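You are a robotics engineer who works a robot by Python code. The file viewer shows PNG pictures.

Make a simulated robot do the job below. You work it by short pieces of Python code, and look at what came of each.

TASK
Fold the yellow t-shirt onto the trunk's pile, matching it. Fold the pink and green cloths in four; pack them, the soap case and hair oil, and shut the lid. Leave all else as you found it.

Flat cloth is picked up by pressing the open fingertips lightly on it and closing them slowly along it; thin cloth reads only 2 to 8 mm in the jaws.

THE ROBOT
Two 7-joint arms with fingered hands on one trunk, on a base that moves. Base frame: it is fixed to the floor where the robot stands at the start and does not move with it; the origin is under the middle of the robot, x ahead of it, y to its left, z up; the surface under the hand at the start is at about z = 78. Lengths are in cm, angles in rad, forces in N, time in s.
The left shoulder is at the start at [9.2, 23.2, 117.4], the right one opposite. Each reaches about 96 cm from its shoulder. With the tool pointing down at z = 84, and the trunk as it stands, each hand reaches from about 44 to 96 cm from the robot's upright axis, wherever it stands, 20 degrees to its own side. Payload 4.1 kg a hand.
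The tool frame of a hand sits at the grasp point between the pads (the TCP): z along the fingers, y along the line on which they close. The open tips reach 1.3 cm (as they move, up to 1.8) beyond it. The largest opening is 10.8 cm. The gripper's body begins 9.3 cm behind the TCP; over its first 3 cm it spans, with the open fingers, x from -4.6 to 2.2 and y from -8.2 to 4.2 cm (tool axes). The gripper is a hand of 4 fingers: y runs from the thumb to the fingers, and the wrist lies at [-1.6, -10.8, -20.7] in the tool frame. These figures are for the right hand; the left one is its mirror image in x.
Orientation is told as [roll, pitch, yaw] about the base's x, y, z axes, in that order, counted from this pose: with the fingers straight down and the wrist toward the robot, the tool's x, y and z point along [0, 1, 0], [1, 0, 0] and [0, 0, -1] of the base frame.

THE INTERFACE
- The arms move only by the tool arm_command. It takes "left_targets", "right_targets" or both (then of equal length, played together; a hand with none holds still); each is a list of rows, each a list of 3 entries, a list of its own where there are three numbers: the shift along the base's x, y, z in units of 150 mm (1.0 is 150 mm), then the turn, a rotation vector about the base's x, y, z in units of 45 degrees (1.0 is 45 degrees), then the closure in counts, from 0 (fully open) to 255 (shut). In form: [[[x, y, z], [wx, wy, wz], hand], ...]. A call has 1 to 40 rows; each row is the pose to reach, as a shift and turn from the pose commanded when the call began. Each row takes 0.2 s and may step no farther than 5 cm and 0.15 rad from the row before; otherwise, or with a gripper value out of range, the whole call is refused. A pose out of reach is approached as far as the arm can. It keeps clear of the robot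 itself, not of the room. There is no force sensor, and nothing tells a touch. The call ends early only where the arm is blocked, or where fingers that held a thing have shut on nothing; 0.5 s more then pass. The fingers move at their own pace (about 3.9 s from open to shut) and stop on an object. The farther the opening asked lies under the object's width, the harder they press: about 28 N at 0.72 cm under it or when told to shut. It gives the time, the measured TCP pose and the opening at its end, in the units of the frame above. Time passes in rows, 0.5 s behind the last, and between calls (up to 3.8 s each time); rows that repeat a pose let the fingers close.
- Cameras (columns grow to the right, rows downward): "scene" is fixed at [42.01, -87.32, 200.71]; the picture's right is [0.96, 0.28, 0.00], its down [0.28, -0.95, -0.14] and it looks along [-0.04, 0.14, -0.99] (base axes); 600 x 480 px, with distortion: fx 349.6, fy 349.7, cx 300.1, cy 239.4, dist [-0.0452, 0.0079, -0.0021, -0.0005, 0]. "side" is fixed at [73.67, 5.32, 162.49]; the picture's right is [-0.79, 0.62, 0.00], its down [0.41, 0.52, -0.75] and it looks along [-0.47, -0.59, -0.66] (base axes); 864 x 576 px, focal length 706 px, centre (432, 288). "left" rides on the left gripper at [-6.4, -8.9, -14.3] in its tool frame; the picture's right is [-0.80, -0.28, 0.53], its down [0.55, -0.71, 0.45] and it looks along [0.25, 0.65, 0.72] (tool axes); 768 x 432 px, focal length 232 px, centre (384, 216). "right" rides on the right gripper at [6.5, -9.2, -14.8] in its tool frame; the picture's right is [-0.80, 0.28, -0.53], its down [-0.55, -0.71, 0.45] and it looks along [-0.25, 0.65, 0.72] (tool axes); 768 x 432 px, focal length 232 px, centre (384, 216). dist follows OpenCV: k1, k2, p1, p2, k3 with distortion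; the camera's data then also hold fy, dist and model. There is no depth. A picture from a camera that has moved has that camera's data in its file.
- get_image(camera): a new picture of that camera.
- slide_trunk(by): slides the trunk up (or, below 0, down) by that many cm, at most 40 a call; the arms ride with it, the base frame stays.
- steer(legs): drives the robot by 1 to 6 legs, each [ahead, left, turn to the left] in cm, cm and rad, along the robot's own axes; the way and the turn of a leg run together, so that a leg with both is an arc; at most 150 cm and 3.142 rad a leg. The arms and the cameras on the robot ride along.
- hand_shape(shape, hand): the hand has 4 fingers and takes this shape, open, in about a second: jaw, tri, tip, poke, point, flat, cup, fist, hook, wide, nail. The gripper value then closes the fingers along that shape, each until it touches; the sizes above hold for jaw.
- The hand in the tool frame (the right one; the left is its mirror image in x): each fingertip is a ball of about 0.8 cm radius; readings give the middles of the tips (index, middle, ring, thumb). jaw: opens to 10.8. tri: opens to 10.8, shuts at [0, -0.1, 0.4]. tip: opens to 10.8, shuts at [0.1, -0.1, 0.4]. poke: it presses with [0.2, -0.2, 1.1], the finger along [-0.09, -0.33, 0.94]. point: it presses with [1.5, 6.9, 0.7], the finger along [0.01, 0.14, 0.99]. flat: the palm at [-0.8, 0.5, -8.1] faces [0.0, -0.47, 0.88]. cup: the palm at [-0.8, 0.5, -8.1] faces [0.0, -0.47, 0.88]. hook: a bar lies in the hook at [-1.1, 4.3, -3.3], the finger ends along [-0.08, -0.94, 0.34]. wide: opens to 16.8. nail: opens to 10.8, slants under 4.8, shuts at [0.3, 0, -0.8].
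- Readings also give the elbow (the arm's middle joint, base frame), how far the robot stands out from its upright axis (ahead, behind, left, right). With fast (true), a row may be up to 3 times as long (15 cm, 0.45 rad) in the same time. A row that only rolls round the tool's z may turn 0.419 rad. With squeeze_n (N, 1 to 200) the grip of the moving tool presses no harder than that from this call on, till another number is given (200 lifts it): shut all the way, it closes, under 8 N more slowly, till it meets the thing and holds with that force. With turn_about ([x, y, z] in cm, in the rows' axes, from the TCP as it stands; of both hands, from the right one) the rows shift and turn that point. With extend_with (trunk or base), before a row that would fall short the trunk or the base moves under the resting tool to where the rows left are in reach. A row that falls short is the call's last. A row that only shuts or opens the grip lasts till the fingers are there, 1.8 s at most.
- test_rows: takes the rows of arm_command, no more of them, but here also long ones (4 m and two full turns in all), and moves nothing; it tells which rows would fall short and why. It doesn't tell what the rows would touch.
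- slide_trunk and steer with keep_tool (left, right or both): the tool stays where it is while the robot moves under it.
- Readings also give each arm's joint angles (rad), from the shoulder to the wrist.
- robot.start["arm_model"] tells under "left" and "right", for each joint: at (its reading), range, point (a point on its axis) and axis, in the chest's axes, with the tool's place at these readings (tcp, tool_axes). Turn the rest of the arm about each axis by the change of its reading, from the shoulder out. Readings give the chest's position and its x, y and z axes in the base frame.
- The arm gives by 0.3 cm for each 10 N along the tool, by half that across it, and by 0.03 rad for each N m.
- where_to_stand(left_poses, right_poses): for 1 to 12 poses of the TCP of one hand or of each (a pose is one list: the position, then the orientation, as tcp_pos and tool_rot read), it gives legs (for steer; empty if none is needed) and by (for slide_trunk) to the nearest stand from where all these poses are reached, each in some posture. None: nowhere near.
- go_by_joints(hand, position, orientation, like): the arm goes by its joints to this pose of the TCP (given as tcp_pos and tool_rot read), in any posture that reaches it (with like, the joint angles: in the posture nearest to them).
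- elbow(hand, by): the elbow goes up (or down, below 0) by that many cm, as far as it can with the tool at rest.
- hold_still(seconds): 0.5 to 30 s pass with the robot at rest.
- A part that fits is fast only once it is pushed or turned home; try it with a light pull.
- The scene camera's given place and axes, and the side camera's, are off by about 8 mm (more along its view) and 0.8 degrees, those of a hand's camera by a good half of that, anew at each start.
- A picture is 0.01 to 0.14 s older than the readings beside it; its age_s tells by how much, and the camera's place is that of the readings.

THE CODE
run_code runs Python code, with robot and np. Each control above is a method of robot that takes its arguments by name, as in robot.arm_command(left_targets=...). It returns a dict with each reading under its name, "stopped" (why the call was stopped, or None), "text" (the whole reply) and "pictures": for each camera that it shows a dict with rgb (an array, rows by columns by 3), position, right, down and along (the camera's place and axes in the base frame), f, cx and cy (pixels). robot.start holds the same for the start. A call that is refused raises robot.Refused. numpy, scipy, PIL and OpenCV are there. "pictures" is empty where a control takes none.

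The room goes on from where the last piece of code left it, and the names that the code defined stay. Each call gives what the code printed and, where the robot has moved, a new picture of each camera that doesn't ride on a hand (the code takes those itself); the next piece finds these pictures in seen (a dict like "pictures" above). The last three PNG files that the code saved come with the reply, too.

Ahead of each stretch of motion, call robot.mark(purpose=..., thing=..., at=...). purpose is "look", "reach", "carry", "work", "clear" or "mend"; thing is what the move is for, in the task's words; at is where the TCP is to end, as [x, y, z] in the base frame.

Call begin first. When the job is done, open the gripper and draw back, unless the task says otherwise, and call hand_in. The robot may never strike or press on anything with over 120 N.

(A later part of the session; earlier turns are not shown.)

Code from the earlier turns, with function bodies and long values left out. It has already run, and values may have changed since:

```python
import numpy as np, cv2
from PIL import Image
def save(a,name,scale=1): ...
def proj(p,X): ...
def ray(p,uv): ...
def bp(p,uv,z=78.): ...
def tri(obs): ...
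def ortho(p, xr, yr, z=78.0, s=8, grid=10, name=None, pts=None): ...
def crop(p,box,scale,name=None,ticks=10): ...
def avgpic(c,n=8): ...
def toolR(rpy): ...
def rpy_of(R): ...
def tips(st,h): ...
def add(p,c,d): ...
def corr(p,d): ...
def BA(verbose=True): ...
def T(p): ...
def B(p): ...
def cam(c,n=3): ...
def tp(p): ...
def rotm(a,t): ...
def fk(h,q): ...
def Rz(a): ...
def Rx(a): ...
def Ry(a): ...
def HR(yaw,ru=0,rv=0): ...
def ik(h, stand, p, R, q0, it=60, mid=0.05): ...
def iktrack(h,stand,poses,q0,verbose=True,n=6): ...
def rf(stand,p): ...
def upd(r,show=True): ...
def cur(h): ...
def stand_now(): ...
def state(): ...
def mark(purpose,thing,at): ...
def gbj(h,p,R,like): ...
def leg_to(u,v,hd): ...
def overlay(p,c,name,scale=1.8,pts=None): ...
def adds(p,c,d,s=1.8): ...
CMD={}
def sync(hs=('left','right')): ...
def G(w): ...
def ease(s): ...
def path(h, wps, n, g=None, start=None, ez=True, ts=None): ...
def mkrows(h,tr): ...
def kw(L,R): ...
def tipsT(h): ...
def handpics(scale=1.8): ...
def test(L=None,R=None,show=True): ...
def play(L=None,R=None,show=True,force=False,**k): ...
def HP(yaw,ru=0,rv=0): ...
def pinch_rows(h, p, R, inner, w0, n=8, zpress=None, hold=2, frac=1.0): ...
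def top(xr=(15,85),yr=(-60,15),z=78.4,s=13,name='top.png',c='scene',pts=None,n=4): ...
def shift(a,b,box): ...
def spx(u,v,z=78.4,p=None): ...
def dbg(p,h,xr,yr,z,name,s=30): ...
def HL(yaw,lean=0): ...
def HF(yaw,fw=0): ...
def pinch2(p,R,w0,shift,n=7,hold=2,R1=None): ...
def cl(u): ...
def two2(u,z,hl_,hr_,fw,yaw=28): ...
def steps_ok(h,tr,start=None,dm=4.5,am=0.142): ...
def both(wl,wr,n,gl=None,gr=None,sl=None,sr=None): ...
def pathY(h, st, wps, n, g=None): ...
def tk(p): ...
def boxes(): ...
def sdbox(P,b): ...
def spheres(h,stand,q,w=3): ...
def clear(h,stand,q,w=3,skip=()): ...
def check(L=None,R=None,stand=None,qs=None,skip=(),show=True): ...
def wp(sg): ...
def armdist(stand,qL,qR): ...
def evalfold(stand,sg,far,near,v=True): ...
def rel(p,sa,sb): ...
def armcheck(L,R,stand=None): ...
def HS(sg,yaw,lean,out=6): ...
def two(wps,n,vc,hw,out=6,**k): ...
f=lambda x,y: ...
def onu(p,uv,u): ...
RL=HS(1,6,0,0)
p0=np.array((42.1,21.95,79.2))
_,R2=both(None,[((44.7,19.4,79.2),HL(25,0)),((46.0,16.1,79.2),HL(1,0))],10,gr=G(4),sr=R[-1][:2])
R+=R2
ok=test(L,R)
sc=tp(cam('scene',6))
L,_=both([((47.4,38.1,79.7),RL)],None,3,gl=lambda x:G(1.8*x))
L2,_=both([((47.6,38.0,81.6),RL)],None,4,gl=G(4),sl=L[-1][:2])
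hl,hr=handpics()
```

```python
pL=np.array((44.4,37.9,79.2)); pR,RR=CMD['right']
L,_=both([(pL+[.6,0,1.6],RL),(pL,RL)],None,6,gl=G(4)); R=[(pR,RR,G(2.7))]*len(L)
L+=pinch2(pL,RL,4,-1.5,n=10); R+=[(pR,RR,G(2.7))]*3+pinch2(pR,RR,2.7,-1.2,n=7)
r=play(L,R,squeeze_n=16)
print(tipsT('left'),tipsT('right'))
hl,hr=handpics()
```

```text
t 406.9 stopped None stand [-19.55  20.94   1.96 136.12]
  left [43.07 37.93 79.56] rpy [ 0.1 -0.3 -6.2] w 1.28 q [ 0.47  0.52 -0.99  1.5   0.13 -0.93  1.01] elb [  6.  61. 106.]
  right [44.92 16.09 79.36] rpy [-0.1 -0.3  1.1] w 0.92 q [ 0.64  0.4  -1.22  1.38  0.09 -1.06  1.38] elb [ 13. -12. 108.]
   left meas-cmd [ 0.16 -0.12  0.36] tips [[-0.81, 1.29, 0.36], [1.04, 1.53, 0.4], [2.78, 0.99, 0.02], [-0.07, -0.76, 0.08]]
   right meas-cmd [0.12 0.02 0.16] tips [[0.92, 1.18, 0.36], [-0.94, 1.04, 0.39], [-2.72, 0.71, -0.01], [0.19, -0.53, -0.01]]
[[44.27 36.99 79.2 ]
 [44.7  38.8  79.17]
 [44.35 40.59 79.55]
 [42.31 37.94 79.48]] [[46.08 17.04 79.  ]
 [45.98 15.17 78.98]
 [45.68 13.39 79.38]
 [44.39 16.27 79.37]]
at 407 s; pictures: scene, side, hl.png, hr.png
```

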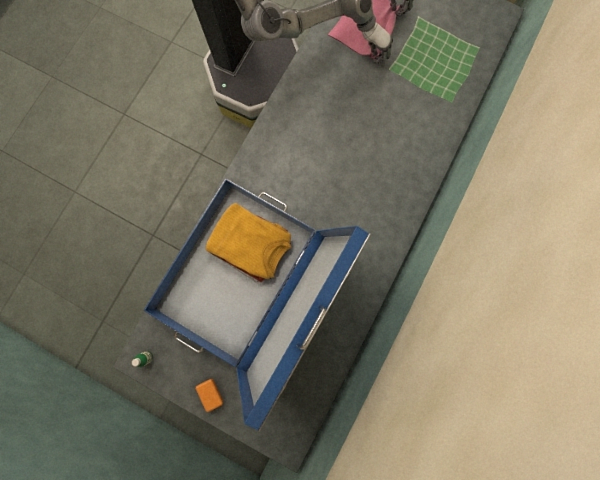

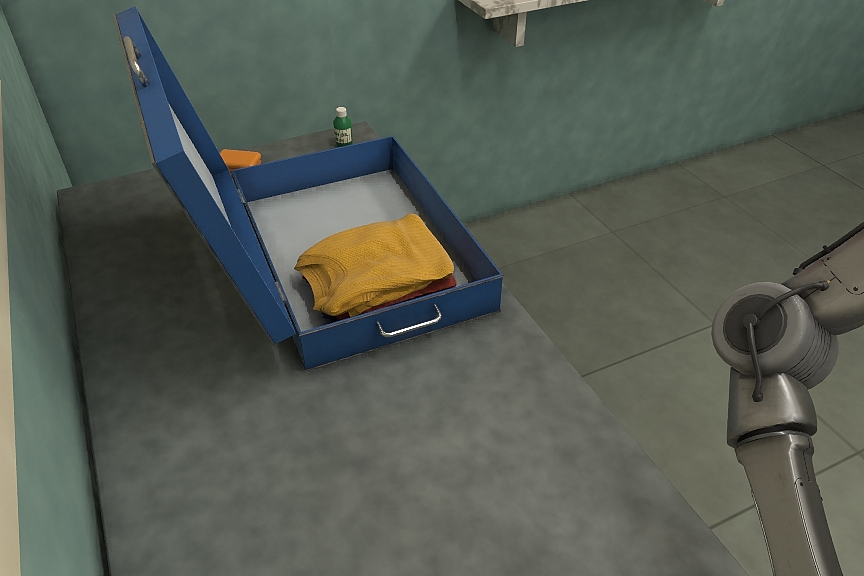

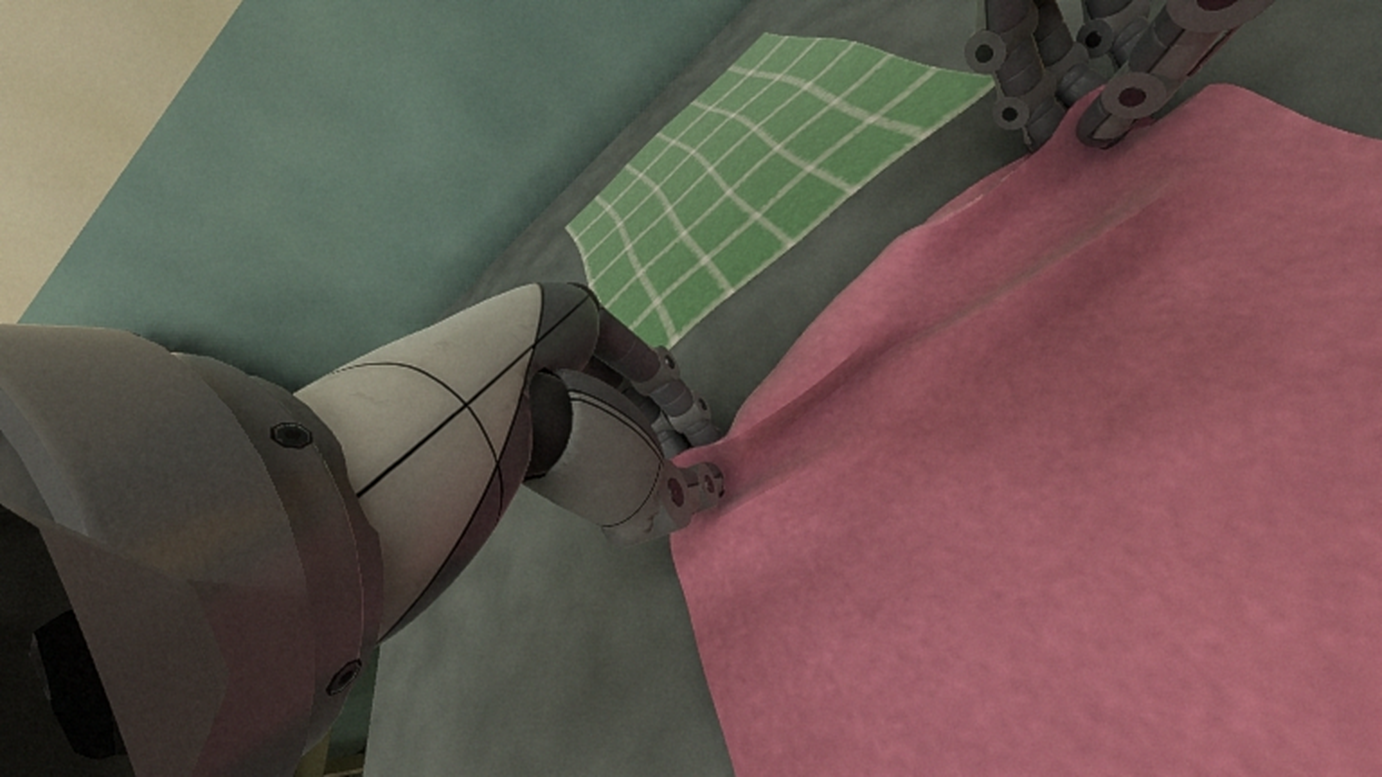

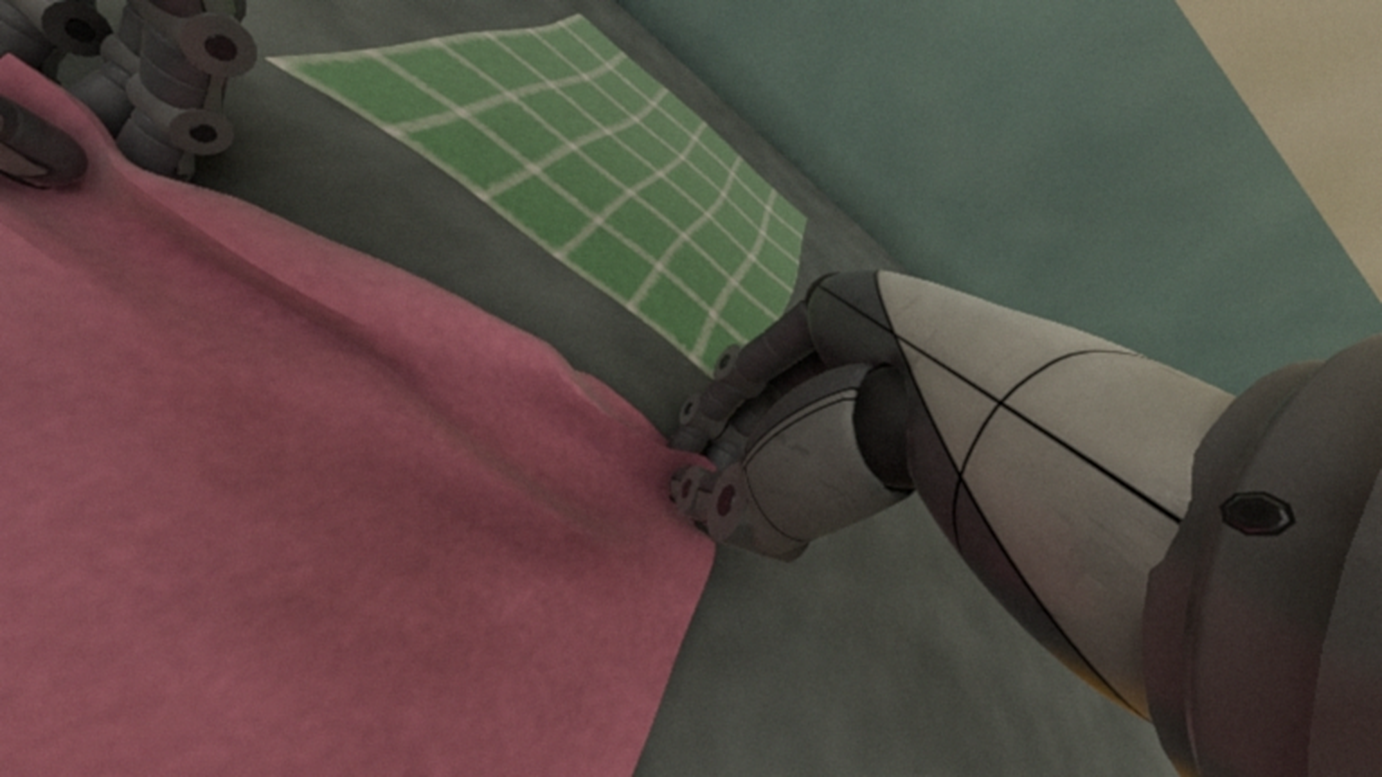

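```python
mark('work','pink cloth: fold the far edge to the near edge',(28.5,18,80.4))
L,R=both([((42.3,38,82),HL(-6,3)),((39.5,38.4,85.6),HL(-6,11)),((35,39,86.4),HL(-6,20)),((30.5,39.5,84),HL(-6,28))],
         [((44,16.3,82),HL(1,3)),((41,16.8,85.8),HL(1,11)),((36,17.4,86.8),HL(1,20)),((31,18,84.2),HL(1,28))],13)
ok=test(L,R); check(L,R); armcheck(L,R)
if ok: play(L,R)
sc=tp(cam('scene',6)); ortho(sc,(16,56),(9,45),78.3,20,2,'a.png')
hl,hr=handpics()
```

```text
TEST: every row is in reach
 check left (7.6, 'palm', 'table', 0) min|q6| 0.65 end q [-0.08  0.56 -0.81  1.78 -0.84 -0.65  1.4 ] elb [-15.  63. 102.] err 0.0
 check right (7.6, 'palm', 'table', 0) min|q6| 1.07 end q [ 0.33  0.45 -1.38  1.69 -0.76 -1.3   1.73] elb [  3. -16. 103.] err 0.0
 arms (5.3, 'cam', 'cam', 3)
t 410.1 stopped None stand [-19.55  20.94   1.96 136.1 ]
  left [30.46 39.53 83.91] rpy [ -0.1 -27.8  -6.2] w 0.63 q [-0.06  0.57 -0.82  1.78 -0.84 -0.65  1.41] elb [-14.  64. 102.]
  right [31.03 18.01 84.17] rpy [  0.1 -28.1   1. ] w 0.32 q [ 0.35  0.46 -1.4   1.7  -0.75 -1.32  1.75] elb [  3. -16. 103.]
   left meas-cmd [-0.04  0.03 -0.09] tips [[-1.0, 1.2, 0.49], [0.99, 1.29, 0.49], [2.74, 0.65, 0.02], [-0.17, -0.61, 0.19]]
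   right meas-cmd [ 0.03  0.01 -0.03] tips [[0.89, 1.15, 0.51], [-1.04, 1.04, 0.54], [-2.8, 0.3, 0.02], [0.21, -0.46, 0.02]]
at 410 s; pictures: scene, side, a.png, hl.png, hr.png
```

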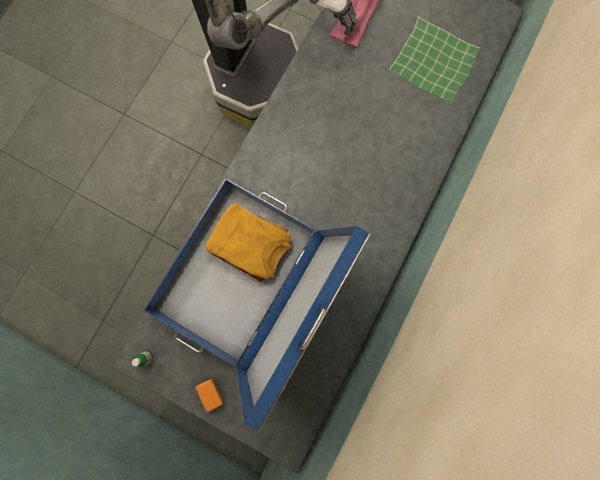

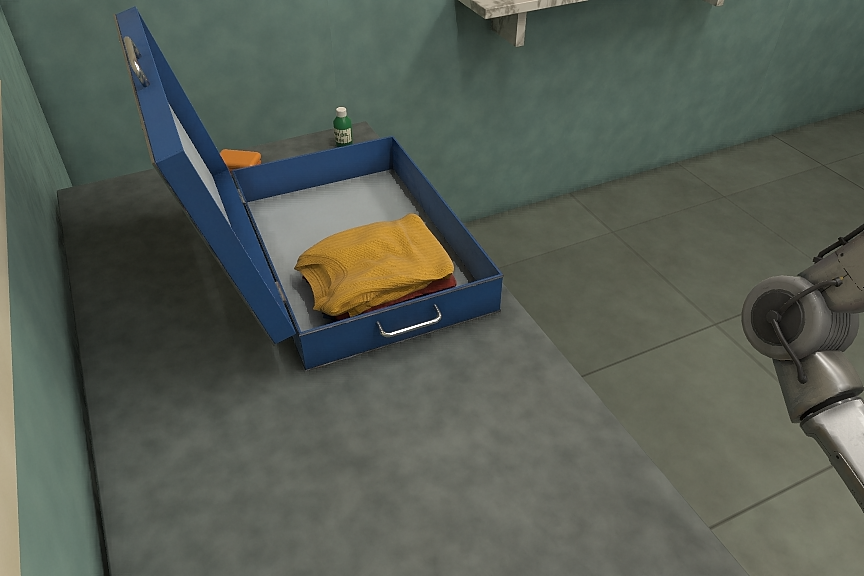

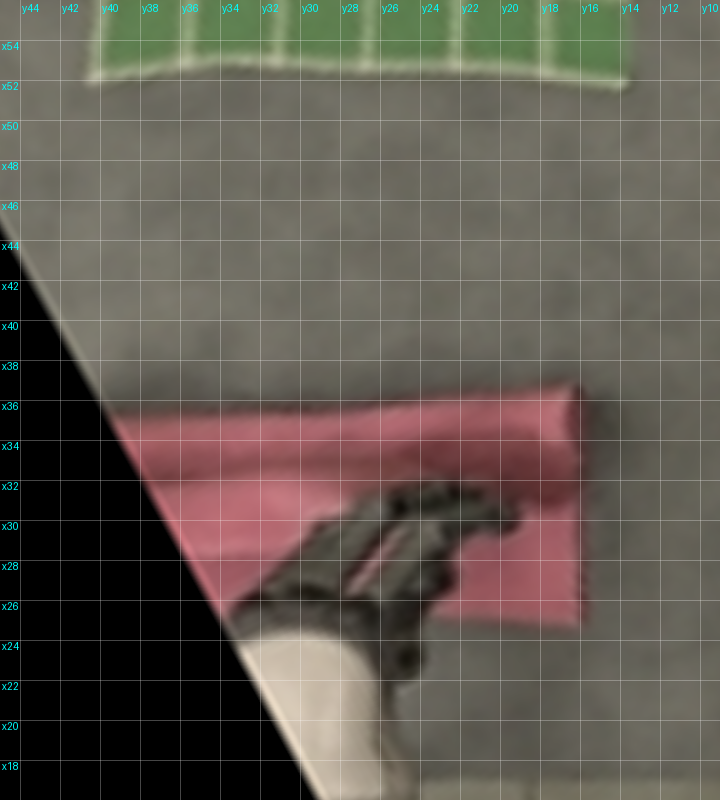

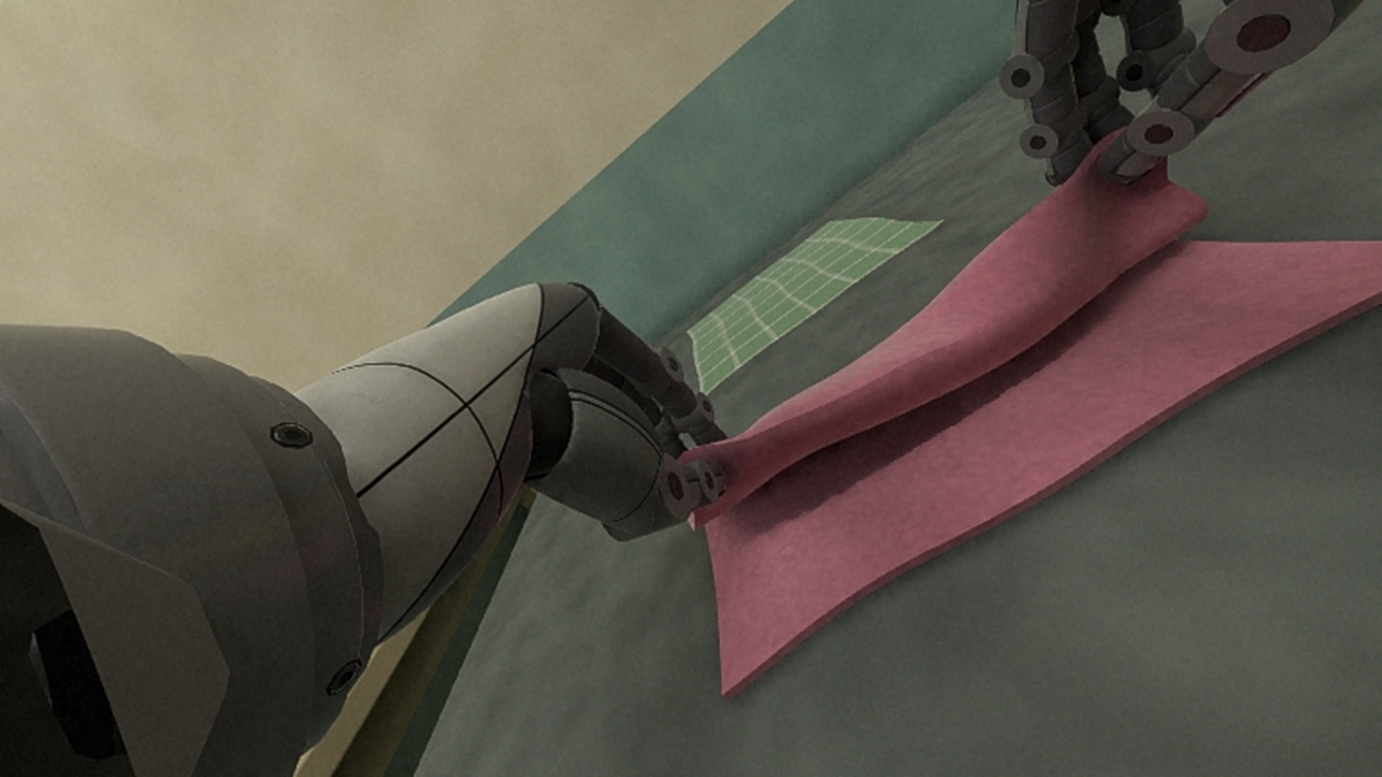

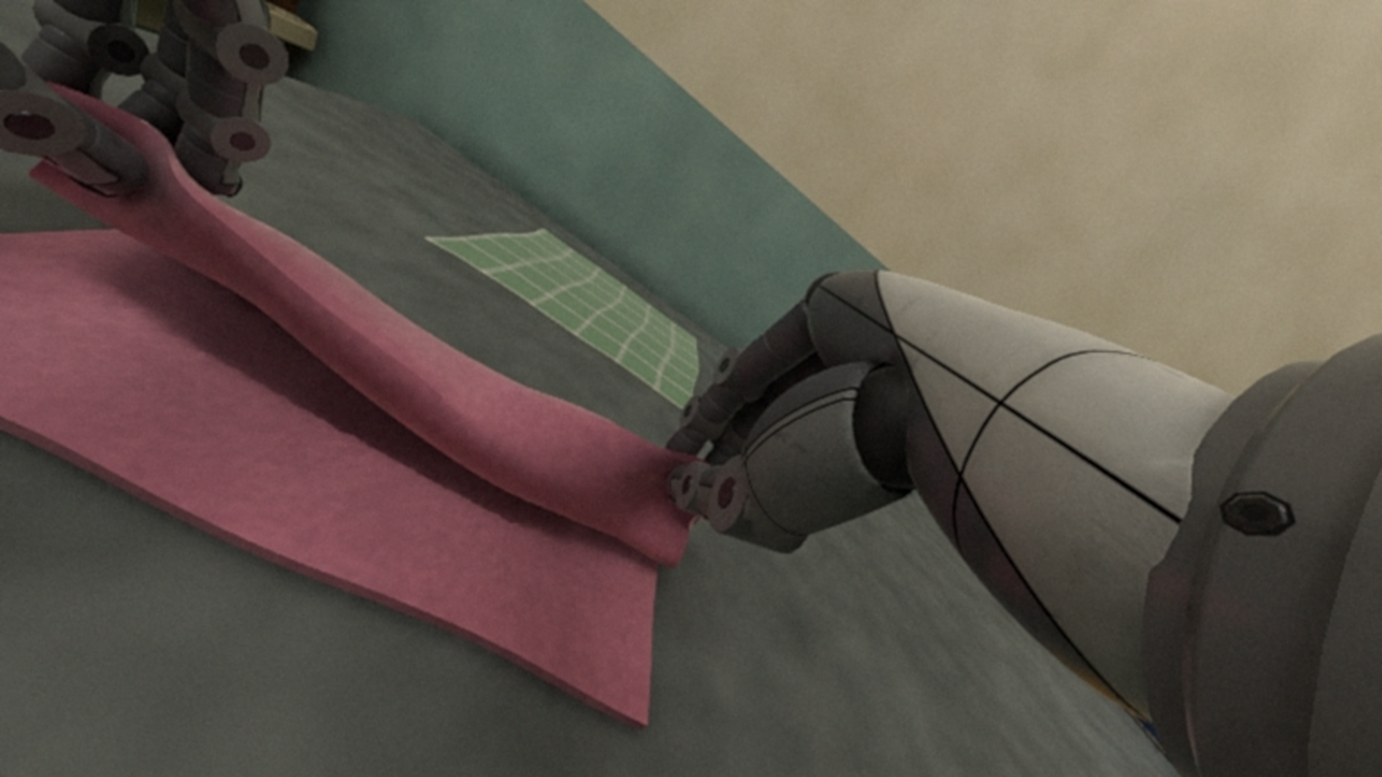

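```python
print('NL',bp(hl,f(724,694),78.3),'left edge',bp(hl,f(707,535),78.3),'NR',bp(hr,f(646,722),78.3),'right edge',bp(hr,f(656,575),78.3))
print('near edge',[bp(hl,f(*a),78.3).round(1) for a in[(880,578),(1090,458),(1220,375),(1380,292)]])
print('R bulge',tri([(hl,f(1207,208)),(hr,f(678,565))]),'L bulge',tri([(hl,f(692,525)),(hr,f(30,173))]))
crop(sc,(320,0,390,55),14,'a.png',10)
```

```text
NL [24.82 43.21 78.3 ] left edge [33.57 42.71 78.3 ] NR [24.98 15.71 78.3 ] right edge [31.37 15.94 78.3 ]
near edge [array([25.6, 35.6, 78.3]), array([25.4, 27.3, 78.3]), array([25.6, 22.5, 78.3]), array([25.2, 18. , 78.3])]
R bulge (array([31.21, 15.58, 79.69]), [0.03951968976727748, 0.03951968976726457]) L bulge (array([30.6 , 41.7 , 81.33]), [0.17754720828920478, 0.17754720828922022])
at 410 s; pictures: a.png
```

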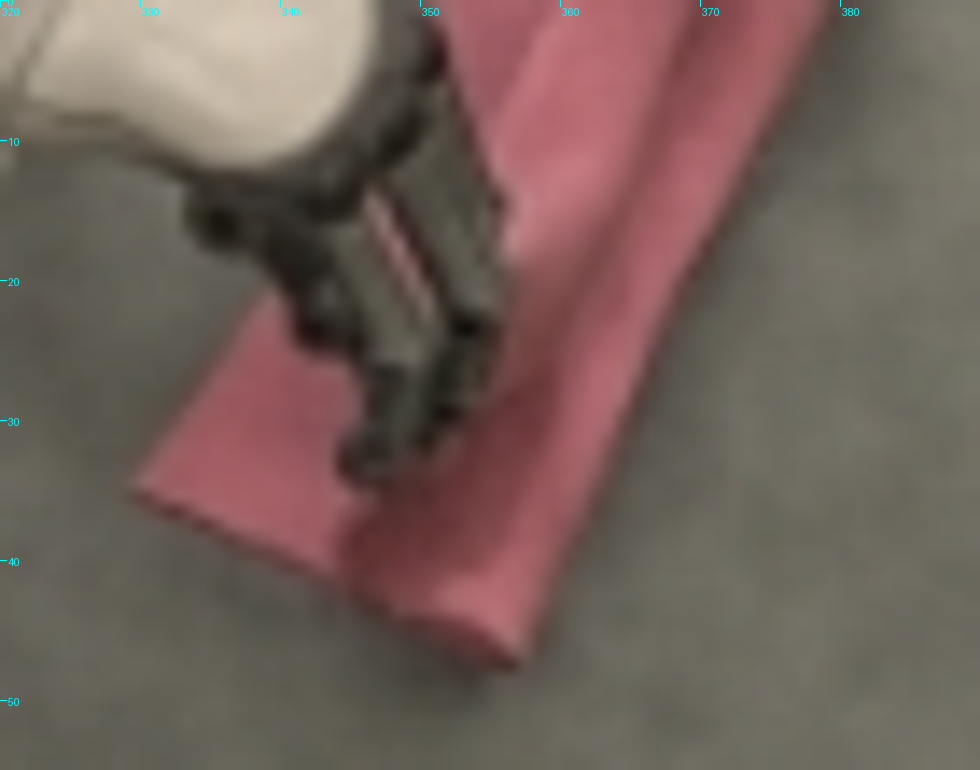

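```python
mark('mend','pink cloth: roll the crease back to the middle',(40.3,18.2,84.6))
L,R=both([((35,39.9,85.8),HL(-5,15)),((39.3,40.1,85.3),HL(-4,3)),((40.4,40.1,83.4),HL(-4,0))],
         [((35,18.1,86.4),HL(1,15)),((39.3,18.1,86.4),HL(1,3)),((40.3,18.1,84.8),HL(1,0))],9)
ok=test(L,R); armcheck(L,R)
if ok: play(L,R)
sc=tp(cam('scene',6)); ortho(sc,(16,56),(9,45),78.3,20,2,'a.png')
hl,hr=handpics()
```

```text
TEST: every row is in reach
 arms (5.1, 'cam', 'cam', 6)
t 412.4 stopped None stand [-19.55  20.94   1.96 136.12]
  left [40.44 40.11 83.36] rpy [-0.1 -0.2 -4.1] w 0.46 q [ 0.42  0.61 -0.95  1.71  0.14 -1.06  1.03] elb [  4.  64. 107.]
  right [40.33 18.1  84.8 ] rpy [0.1 0.1 0.9] w 0.32 q [ 0.6   0.44 -1.19  1.66  0.08 -1.29  1.38] elb [ 12. -13. 108.]
   left meas-cmd [ 0.04  0.01 -0.04] tips [[-0.93, 1.04, 0.5], [0.99, 1.09, 0.37], [2.8, 0.54, -0.06], [-0.14, -0.8, 0.2]]
   right meas-cmd [ 0.03 -0.   -0.  ] tips [[0.9, 1.11, 0.59], [-1.01, 0.87, 0.54], [-2.8, 0.3, 0.02], [0.22, -0.52, 0.17]]
at 413 s; pictures: scene, side, a.png, hl.png, hr.png
```

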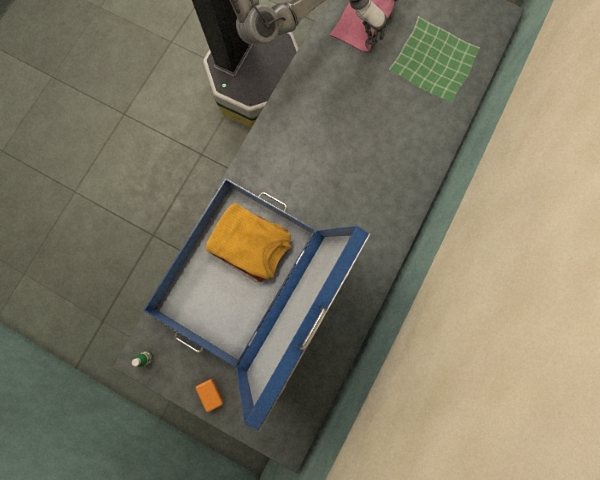

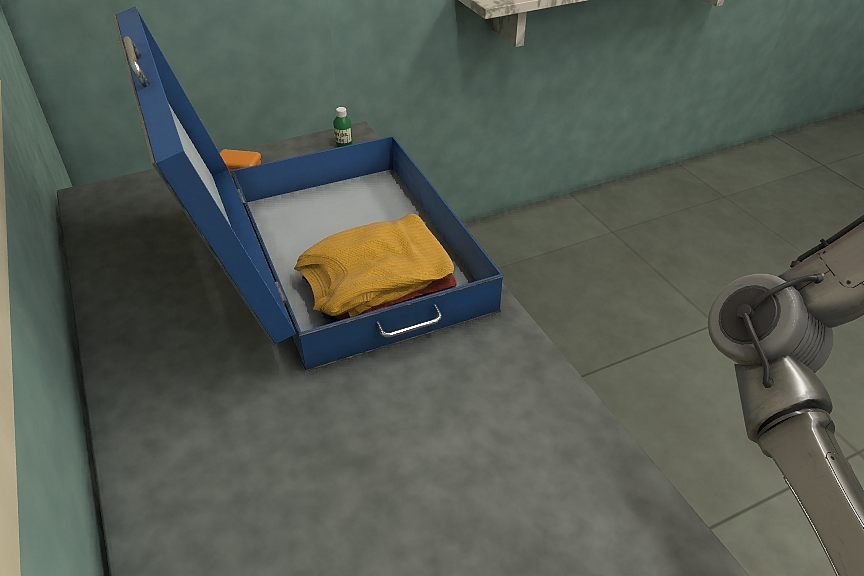

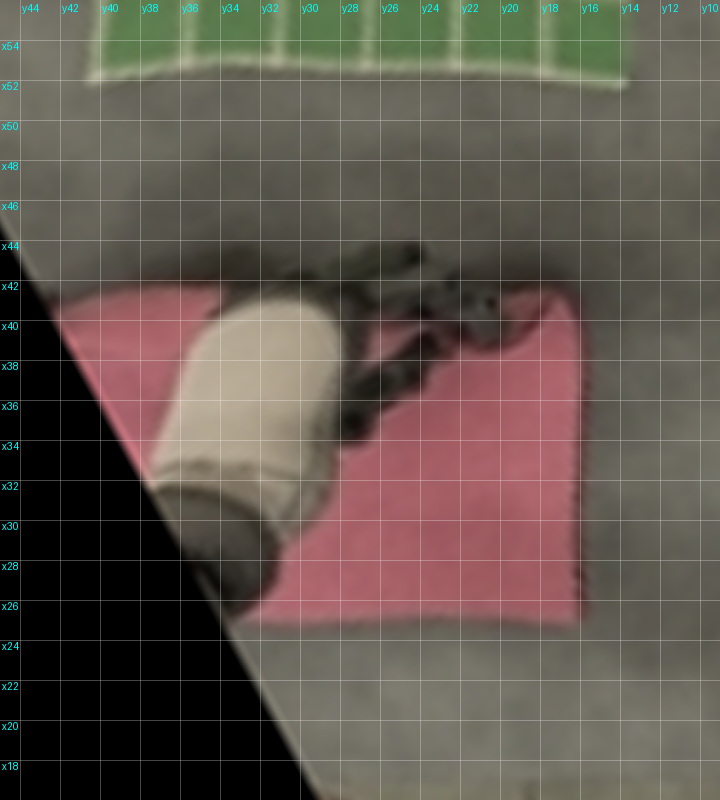

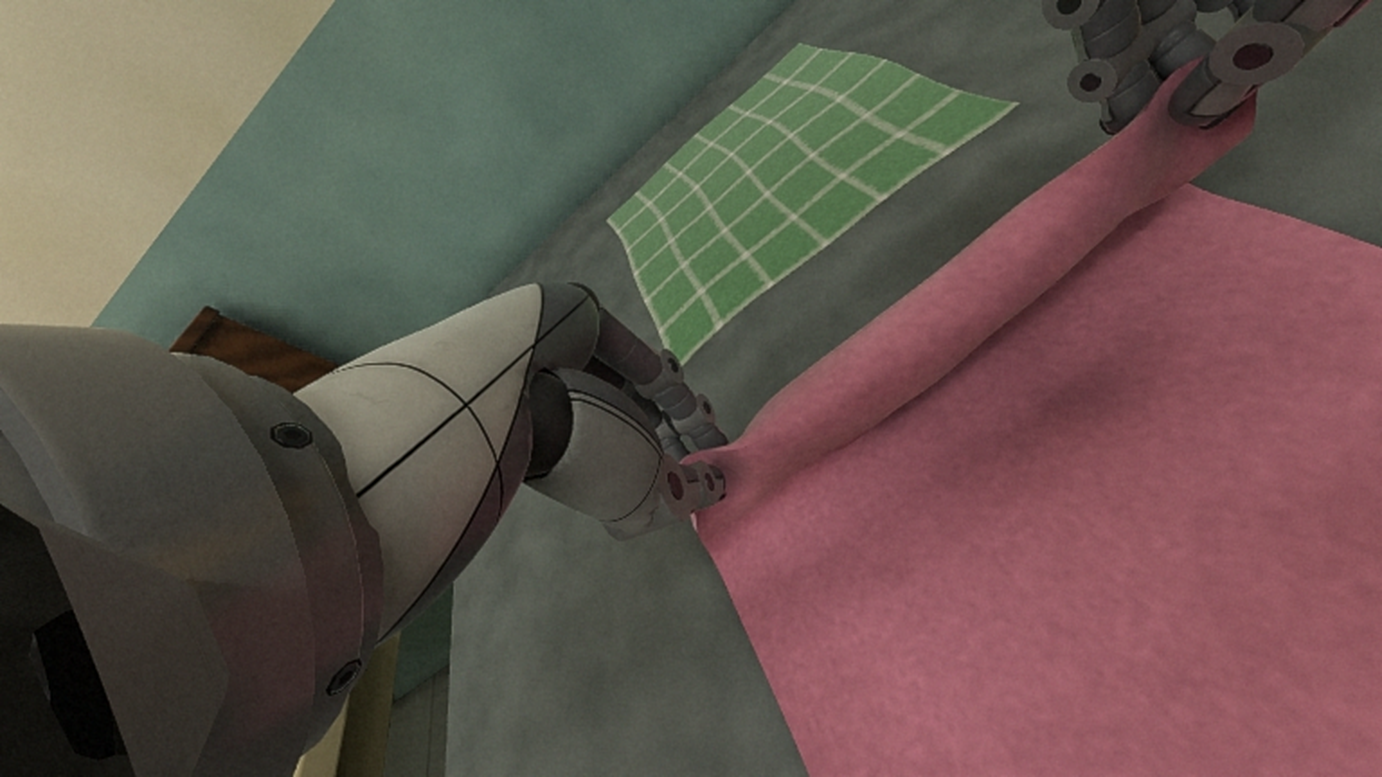

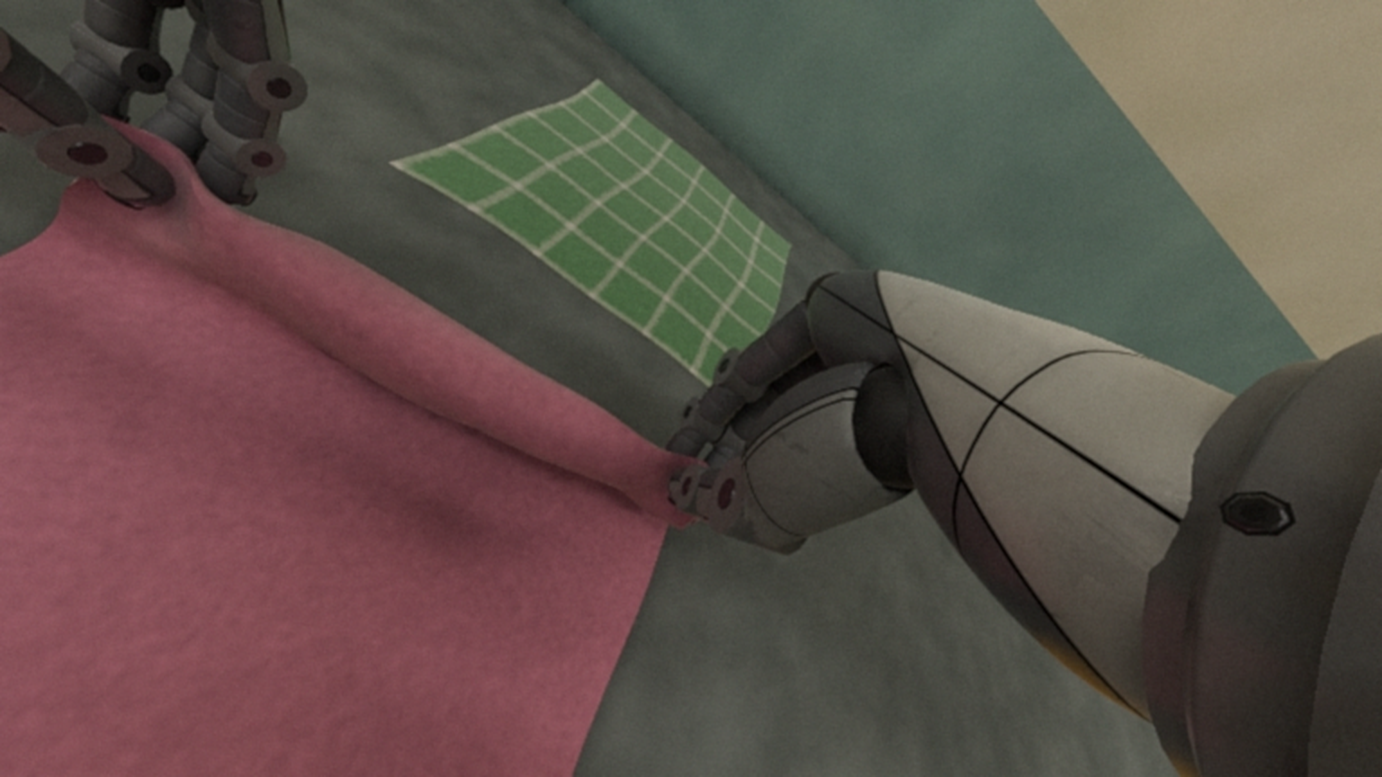

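```python
mark('work','pink cloth: fold the far edge to the near edge',(30.3,18.1,81.2))
L,R=both([((36.3,40.2,83.1),HL(-4,14)),((33.2,40.3,82.2),HL(-4,27)),((31.5,40.3,81.2),HL(-4,35))],
         [((35.6,18.1,83.7),HL(1,14)),((32.2,18.1,82.4),HL(1,27)),((30.3,18.1,81.2),HL(1,35))],11)
ok=test(L,R); check(L,R); armcheck(L,R)
if ok: play(L,R)
sc=tp(cam('scene',6)); ortho(sc,(16,56),(9,45),78.8,20,2,'a.png')
hl,hr=handpics()
```

```text
TEST: every row is in reach
 check left (5.6, 'wrist', 'table', 10) min|q6| 0.44 end q [-0.14  0.44 -0.64  1.57 -1.33 -0.44  1.78] elb [-17.  59. 101.] err 0.0
 check right (6.6, 'palm', 'table', 10) min|q6| 1.26 end q [ 0.3   0.41 -1.42  1.52 -0.97 -1.27  1.91] elb [  1. -15. 102.] err 0.0
 arms (5.1, 'cam', 'cam', 0)
t 415.4 stopped None stand [-19.55  20.94   1.96 136.06]
  left [31.52 40.24 81.16] rpy [  0.2 -35.1  -4.1] w 0.25 q [-0.12  0.45 -0.67  1.57 -1.32 -0.47  1.78] elb [-17.  60. 101.]
  right [30.36 18.13 81.19] rpy [ -0.2 -35.    1. ] w 0.32 q [ 0.31  0.42 -1.42  1.53 -0.96 -1.28  1.91] elb [  1. -15. 102.]
   left meas-cmd [ 0.02 -0.06 -0.04] tips [[-0.91, 1.11, 0.64], [0.95, 1.08, 0.48], [2.78, 0.4, -0.04], [-0.11, -0.69, 0.26]]
   right meas-cmd [ 0.06  0.03 -0.01] tips [[0.95, 1.16, 0.48], [-1.04, 1.0, 0.56], [-2.8, 0.3, 0.02], [0.22, -0.42, 0.11]]
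at 415 s; pictures: scene, side, a.png, hl.png, hr.png
```

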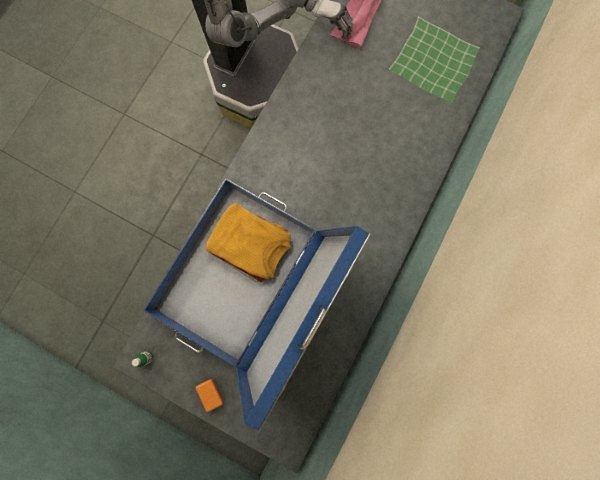

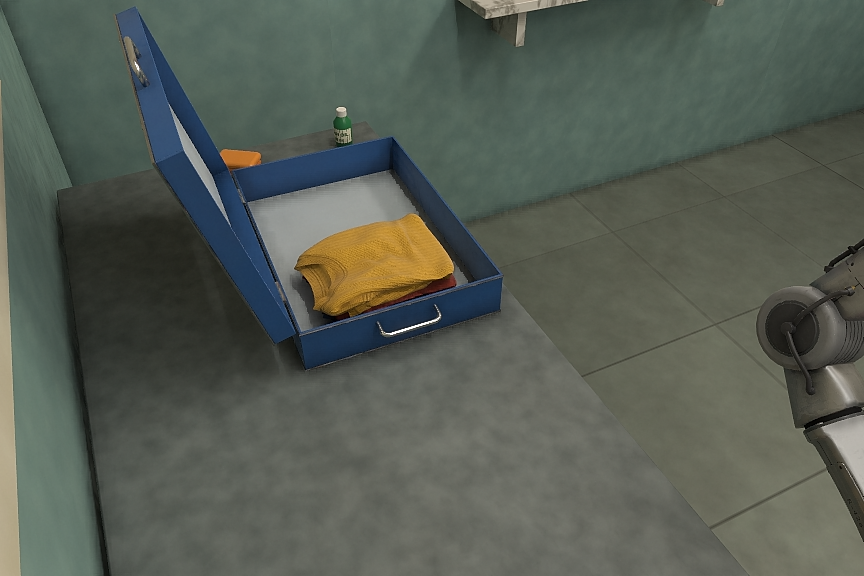

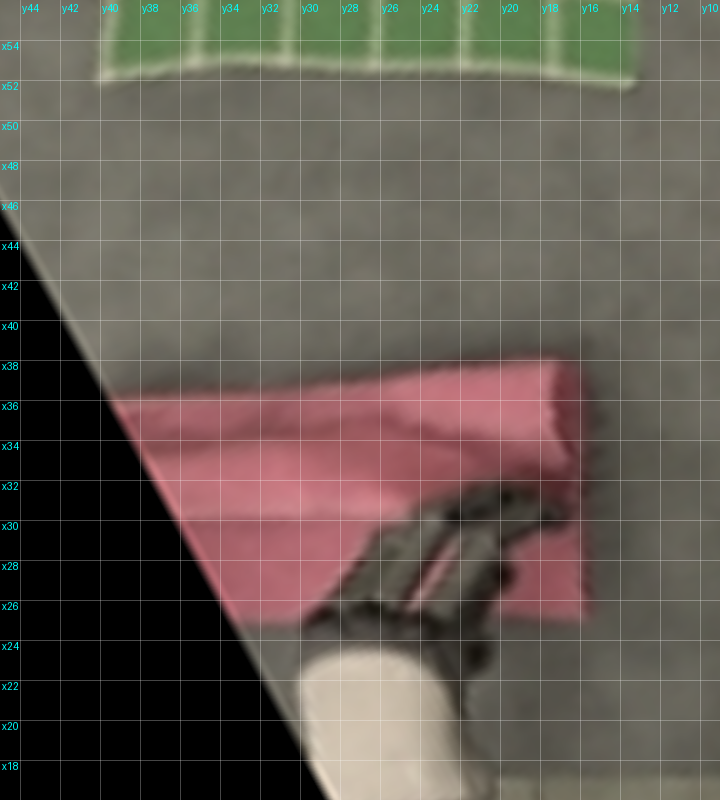

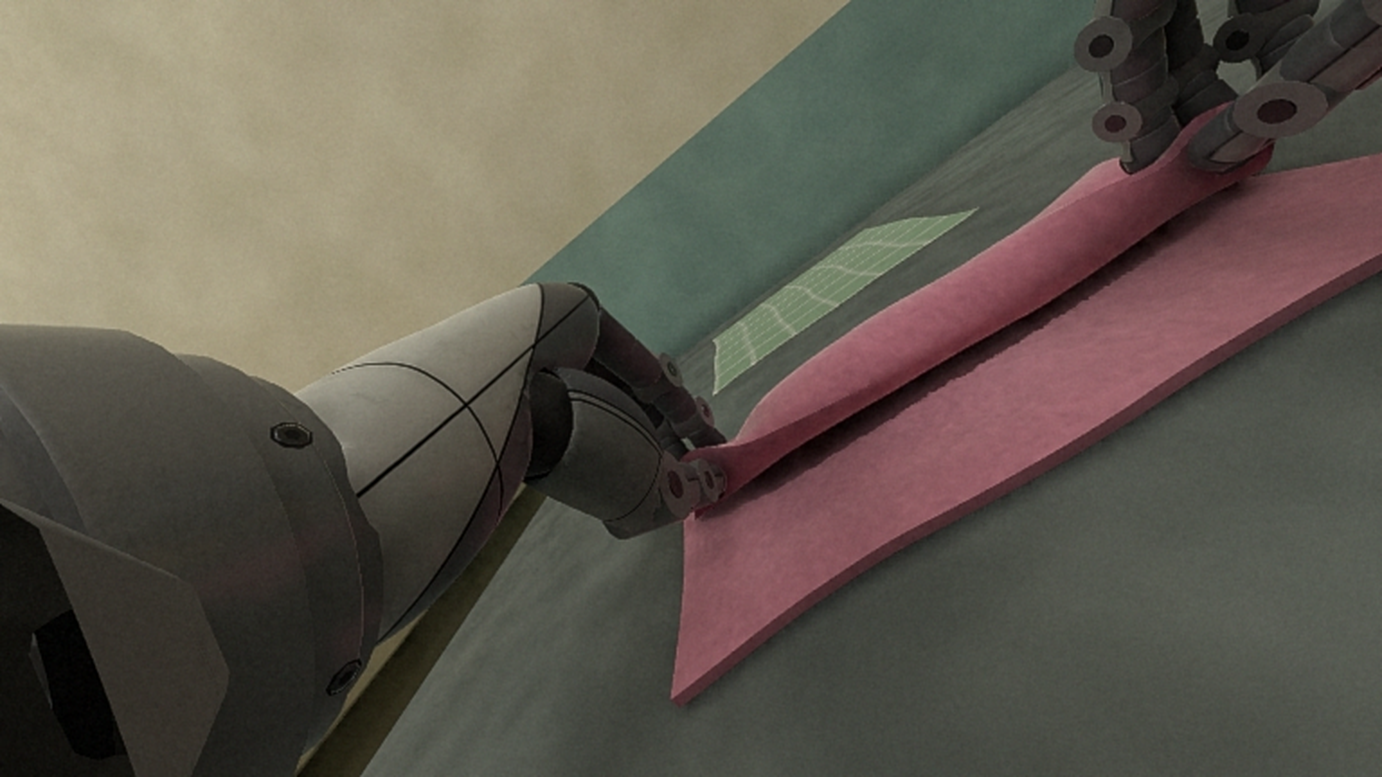

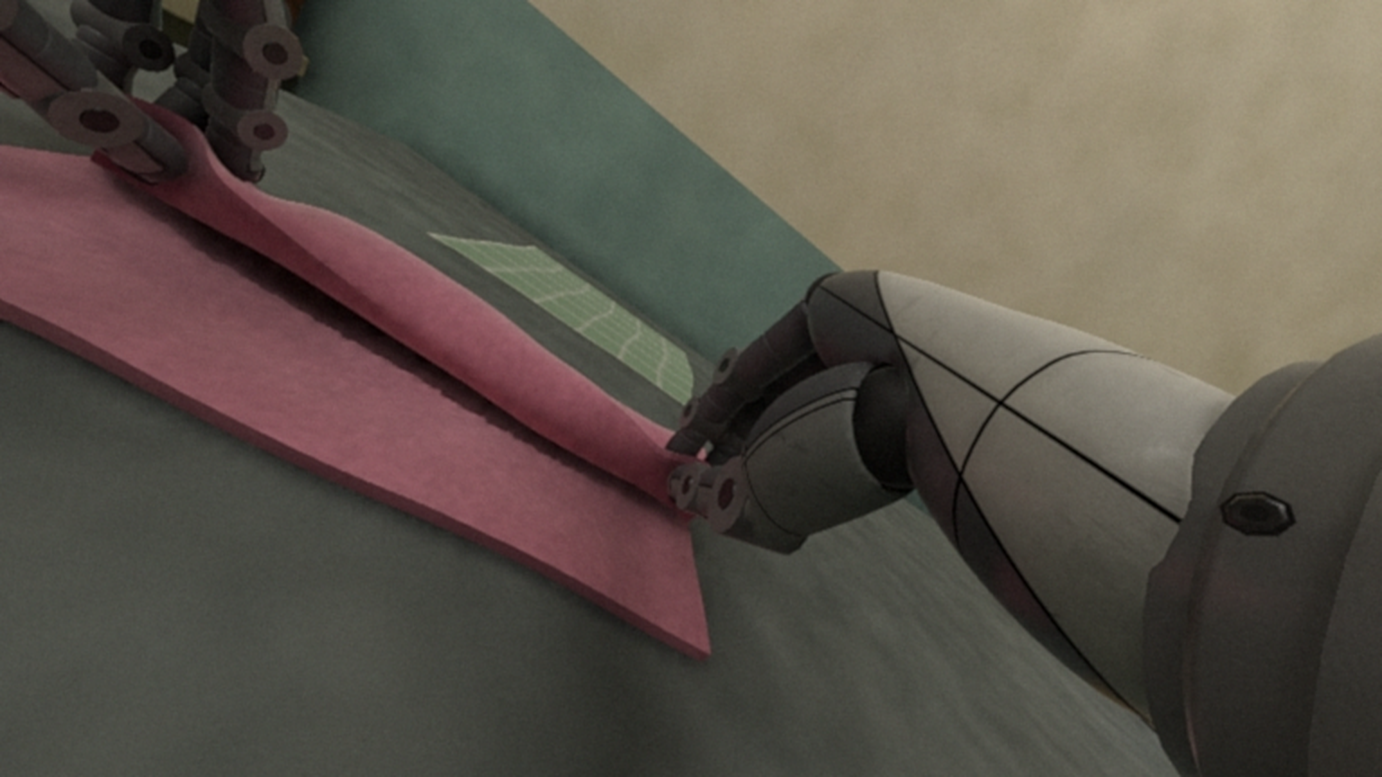

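```python
(pl,Rl),(pr,Rr)=CMD['left'],CMD['right']
mark('clear','pink cloth',(24,17,87))
L=[(pl+[-.2,0,0],Rl,G(1.4)),(pl+[-.5,0,.15],Rl,G(2.8))]; R=[(pr+[-.3,0,0],Rr,G(1.4)),(pr+[-.7,0,.15],Rr,G(2.8))]
L2,R2=both([((27.5,40.4,82),HL(-4,30)),((25,40.8,84),HL(-5,22)),((24,44,89),HL(-8,12))],[((26.3,18,81.8),HL(1,30)),((24,17.8,83.8),HL(3,22)),((24,18,89),HL(12,12))],10,gl=G(3.2),gr=G(3.2),sl=L[-1][:2],sr=R[-1][:2])
L+=L2;R+=R2
ok=test(L,R); check(L,R); armcheck(L,R)
if ok: play(L,R)
sc=tp(cam('scene',6)); ortho(sc,(16,56),(9,45),78.8,20,2,'a.png')
hl,hr=handpics()
```

```text
TEST: every row is in reach
 check left (5.7, 'wrist', 'table', 0) min|q6| 0.47 end q [-0.06  0.83 -0.87  2.2  -0.29 -0.97  1.1 ] elb [-14.  71. 108.] err 0.0
 check right (6.6, 'palm', 'table', 0) min|q6| 1.28 end q [ 0.32  0.55 -1.36  2.1  -0.41 -1.39  1.38] elb [  2. -19. 104.] err 0.0
 arms (5.9, 'cam', 'cam', 0)
t 418.3 stopped None stand [-19.55  20.94   1.96 136.08]
  left [24.03 44.   88.96] rpy [ -0.  -11.9  -8.2] w 3.15 q [-0.05  0.82 -0.87  2.2  -0.29 -0.98  1.09] elb [-14.  72. 108.]
  right [24.04 18.01 88.99] rpy [  0.  -12.2  12.1] w 3.04 q [ 0.35  0.57 -1.38  2.1  -0.41 -1.39  1.4 ] elb [  3. -20. 105.]
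   left meas-cmd [ 0.03 -0.   -0.04] tips [[-0.81, 2.44, 0.45], [0.95, 2.43, 0.45], [2.78, 2.43, 0.03], [0.16, -2.39, 0.28]]
   right meas-cmd [ 0.04  0.01 -0.01] tips [[0.95, 2.37, 0.55], [-0.98, 2.41, 0.44], [-2.79, 2.4, 0.03], [-0.19, -2.5, 0.3]]
at 418 s; pictures: scene, side, a.png, hl.png, hr.png
```

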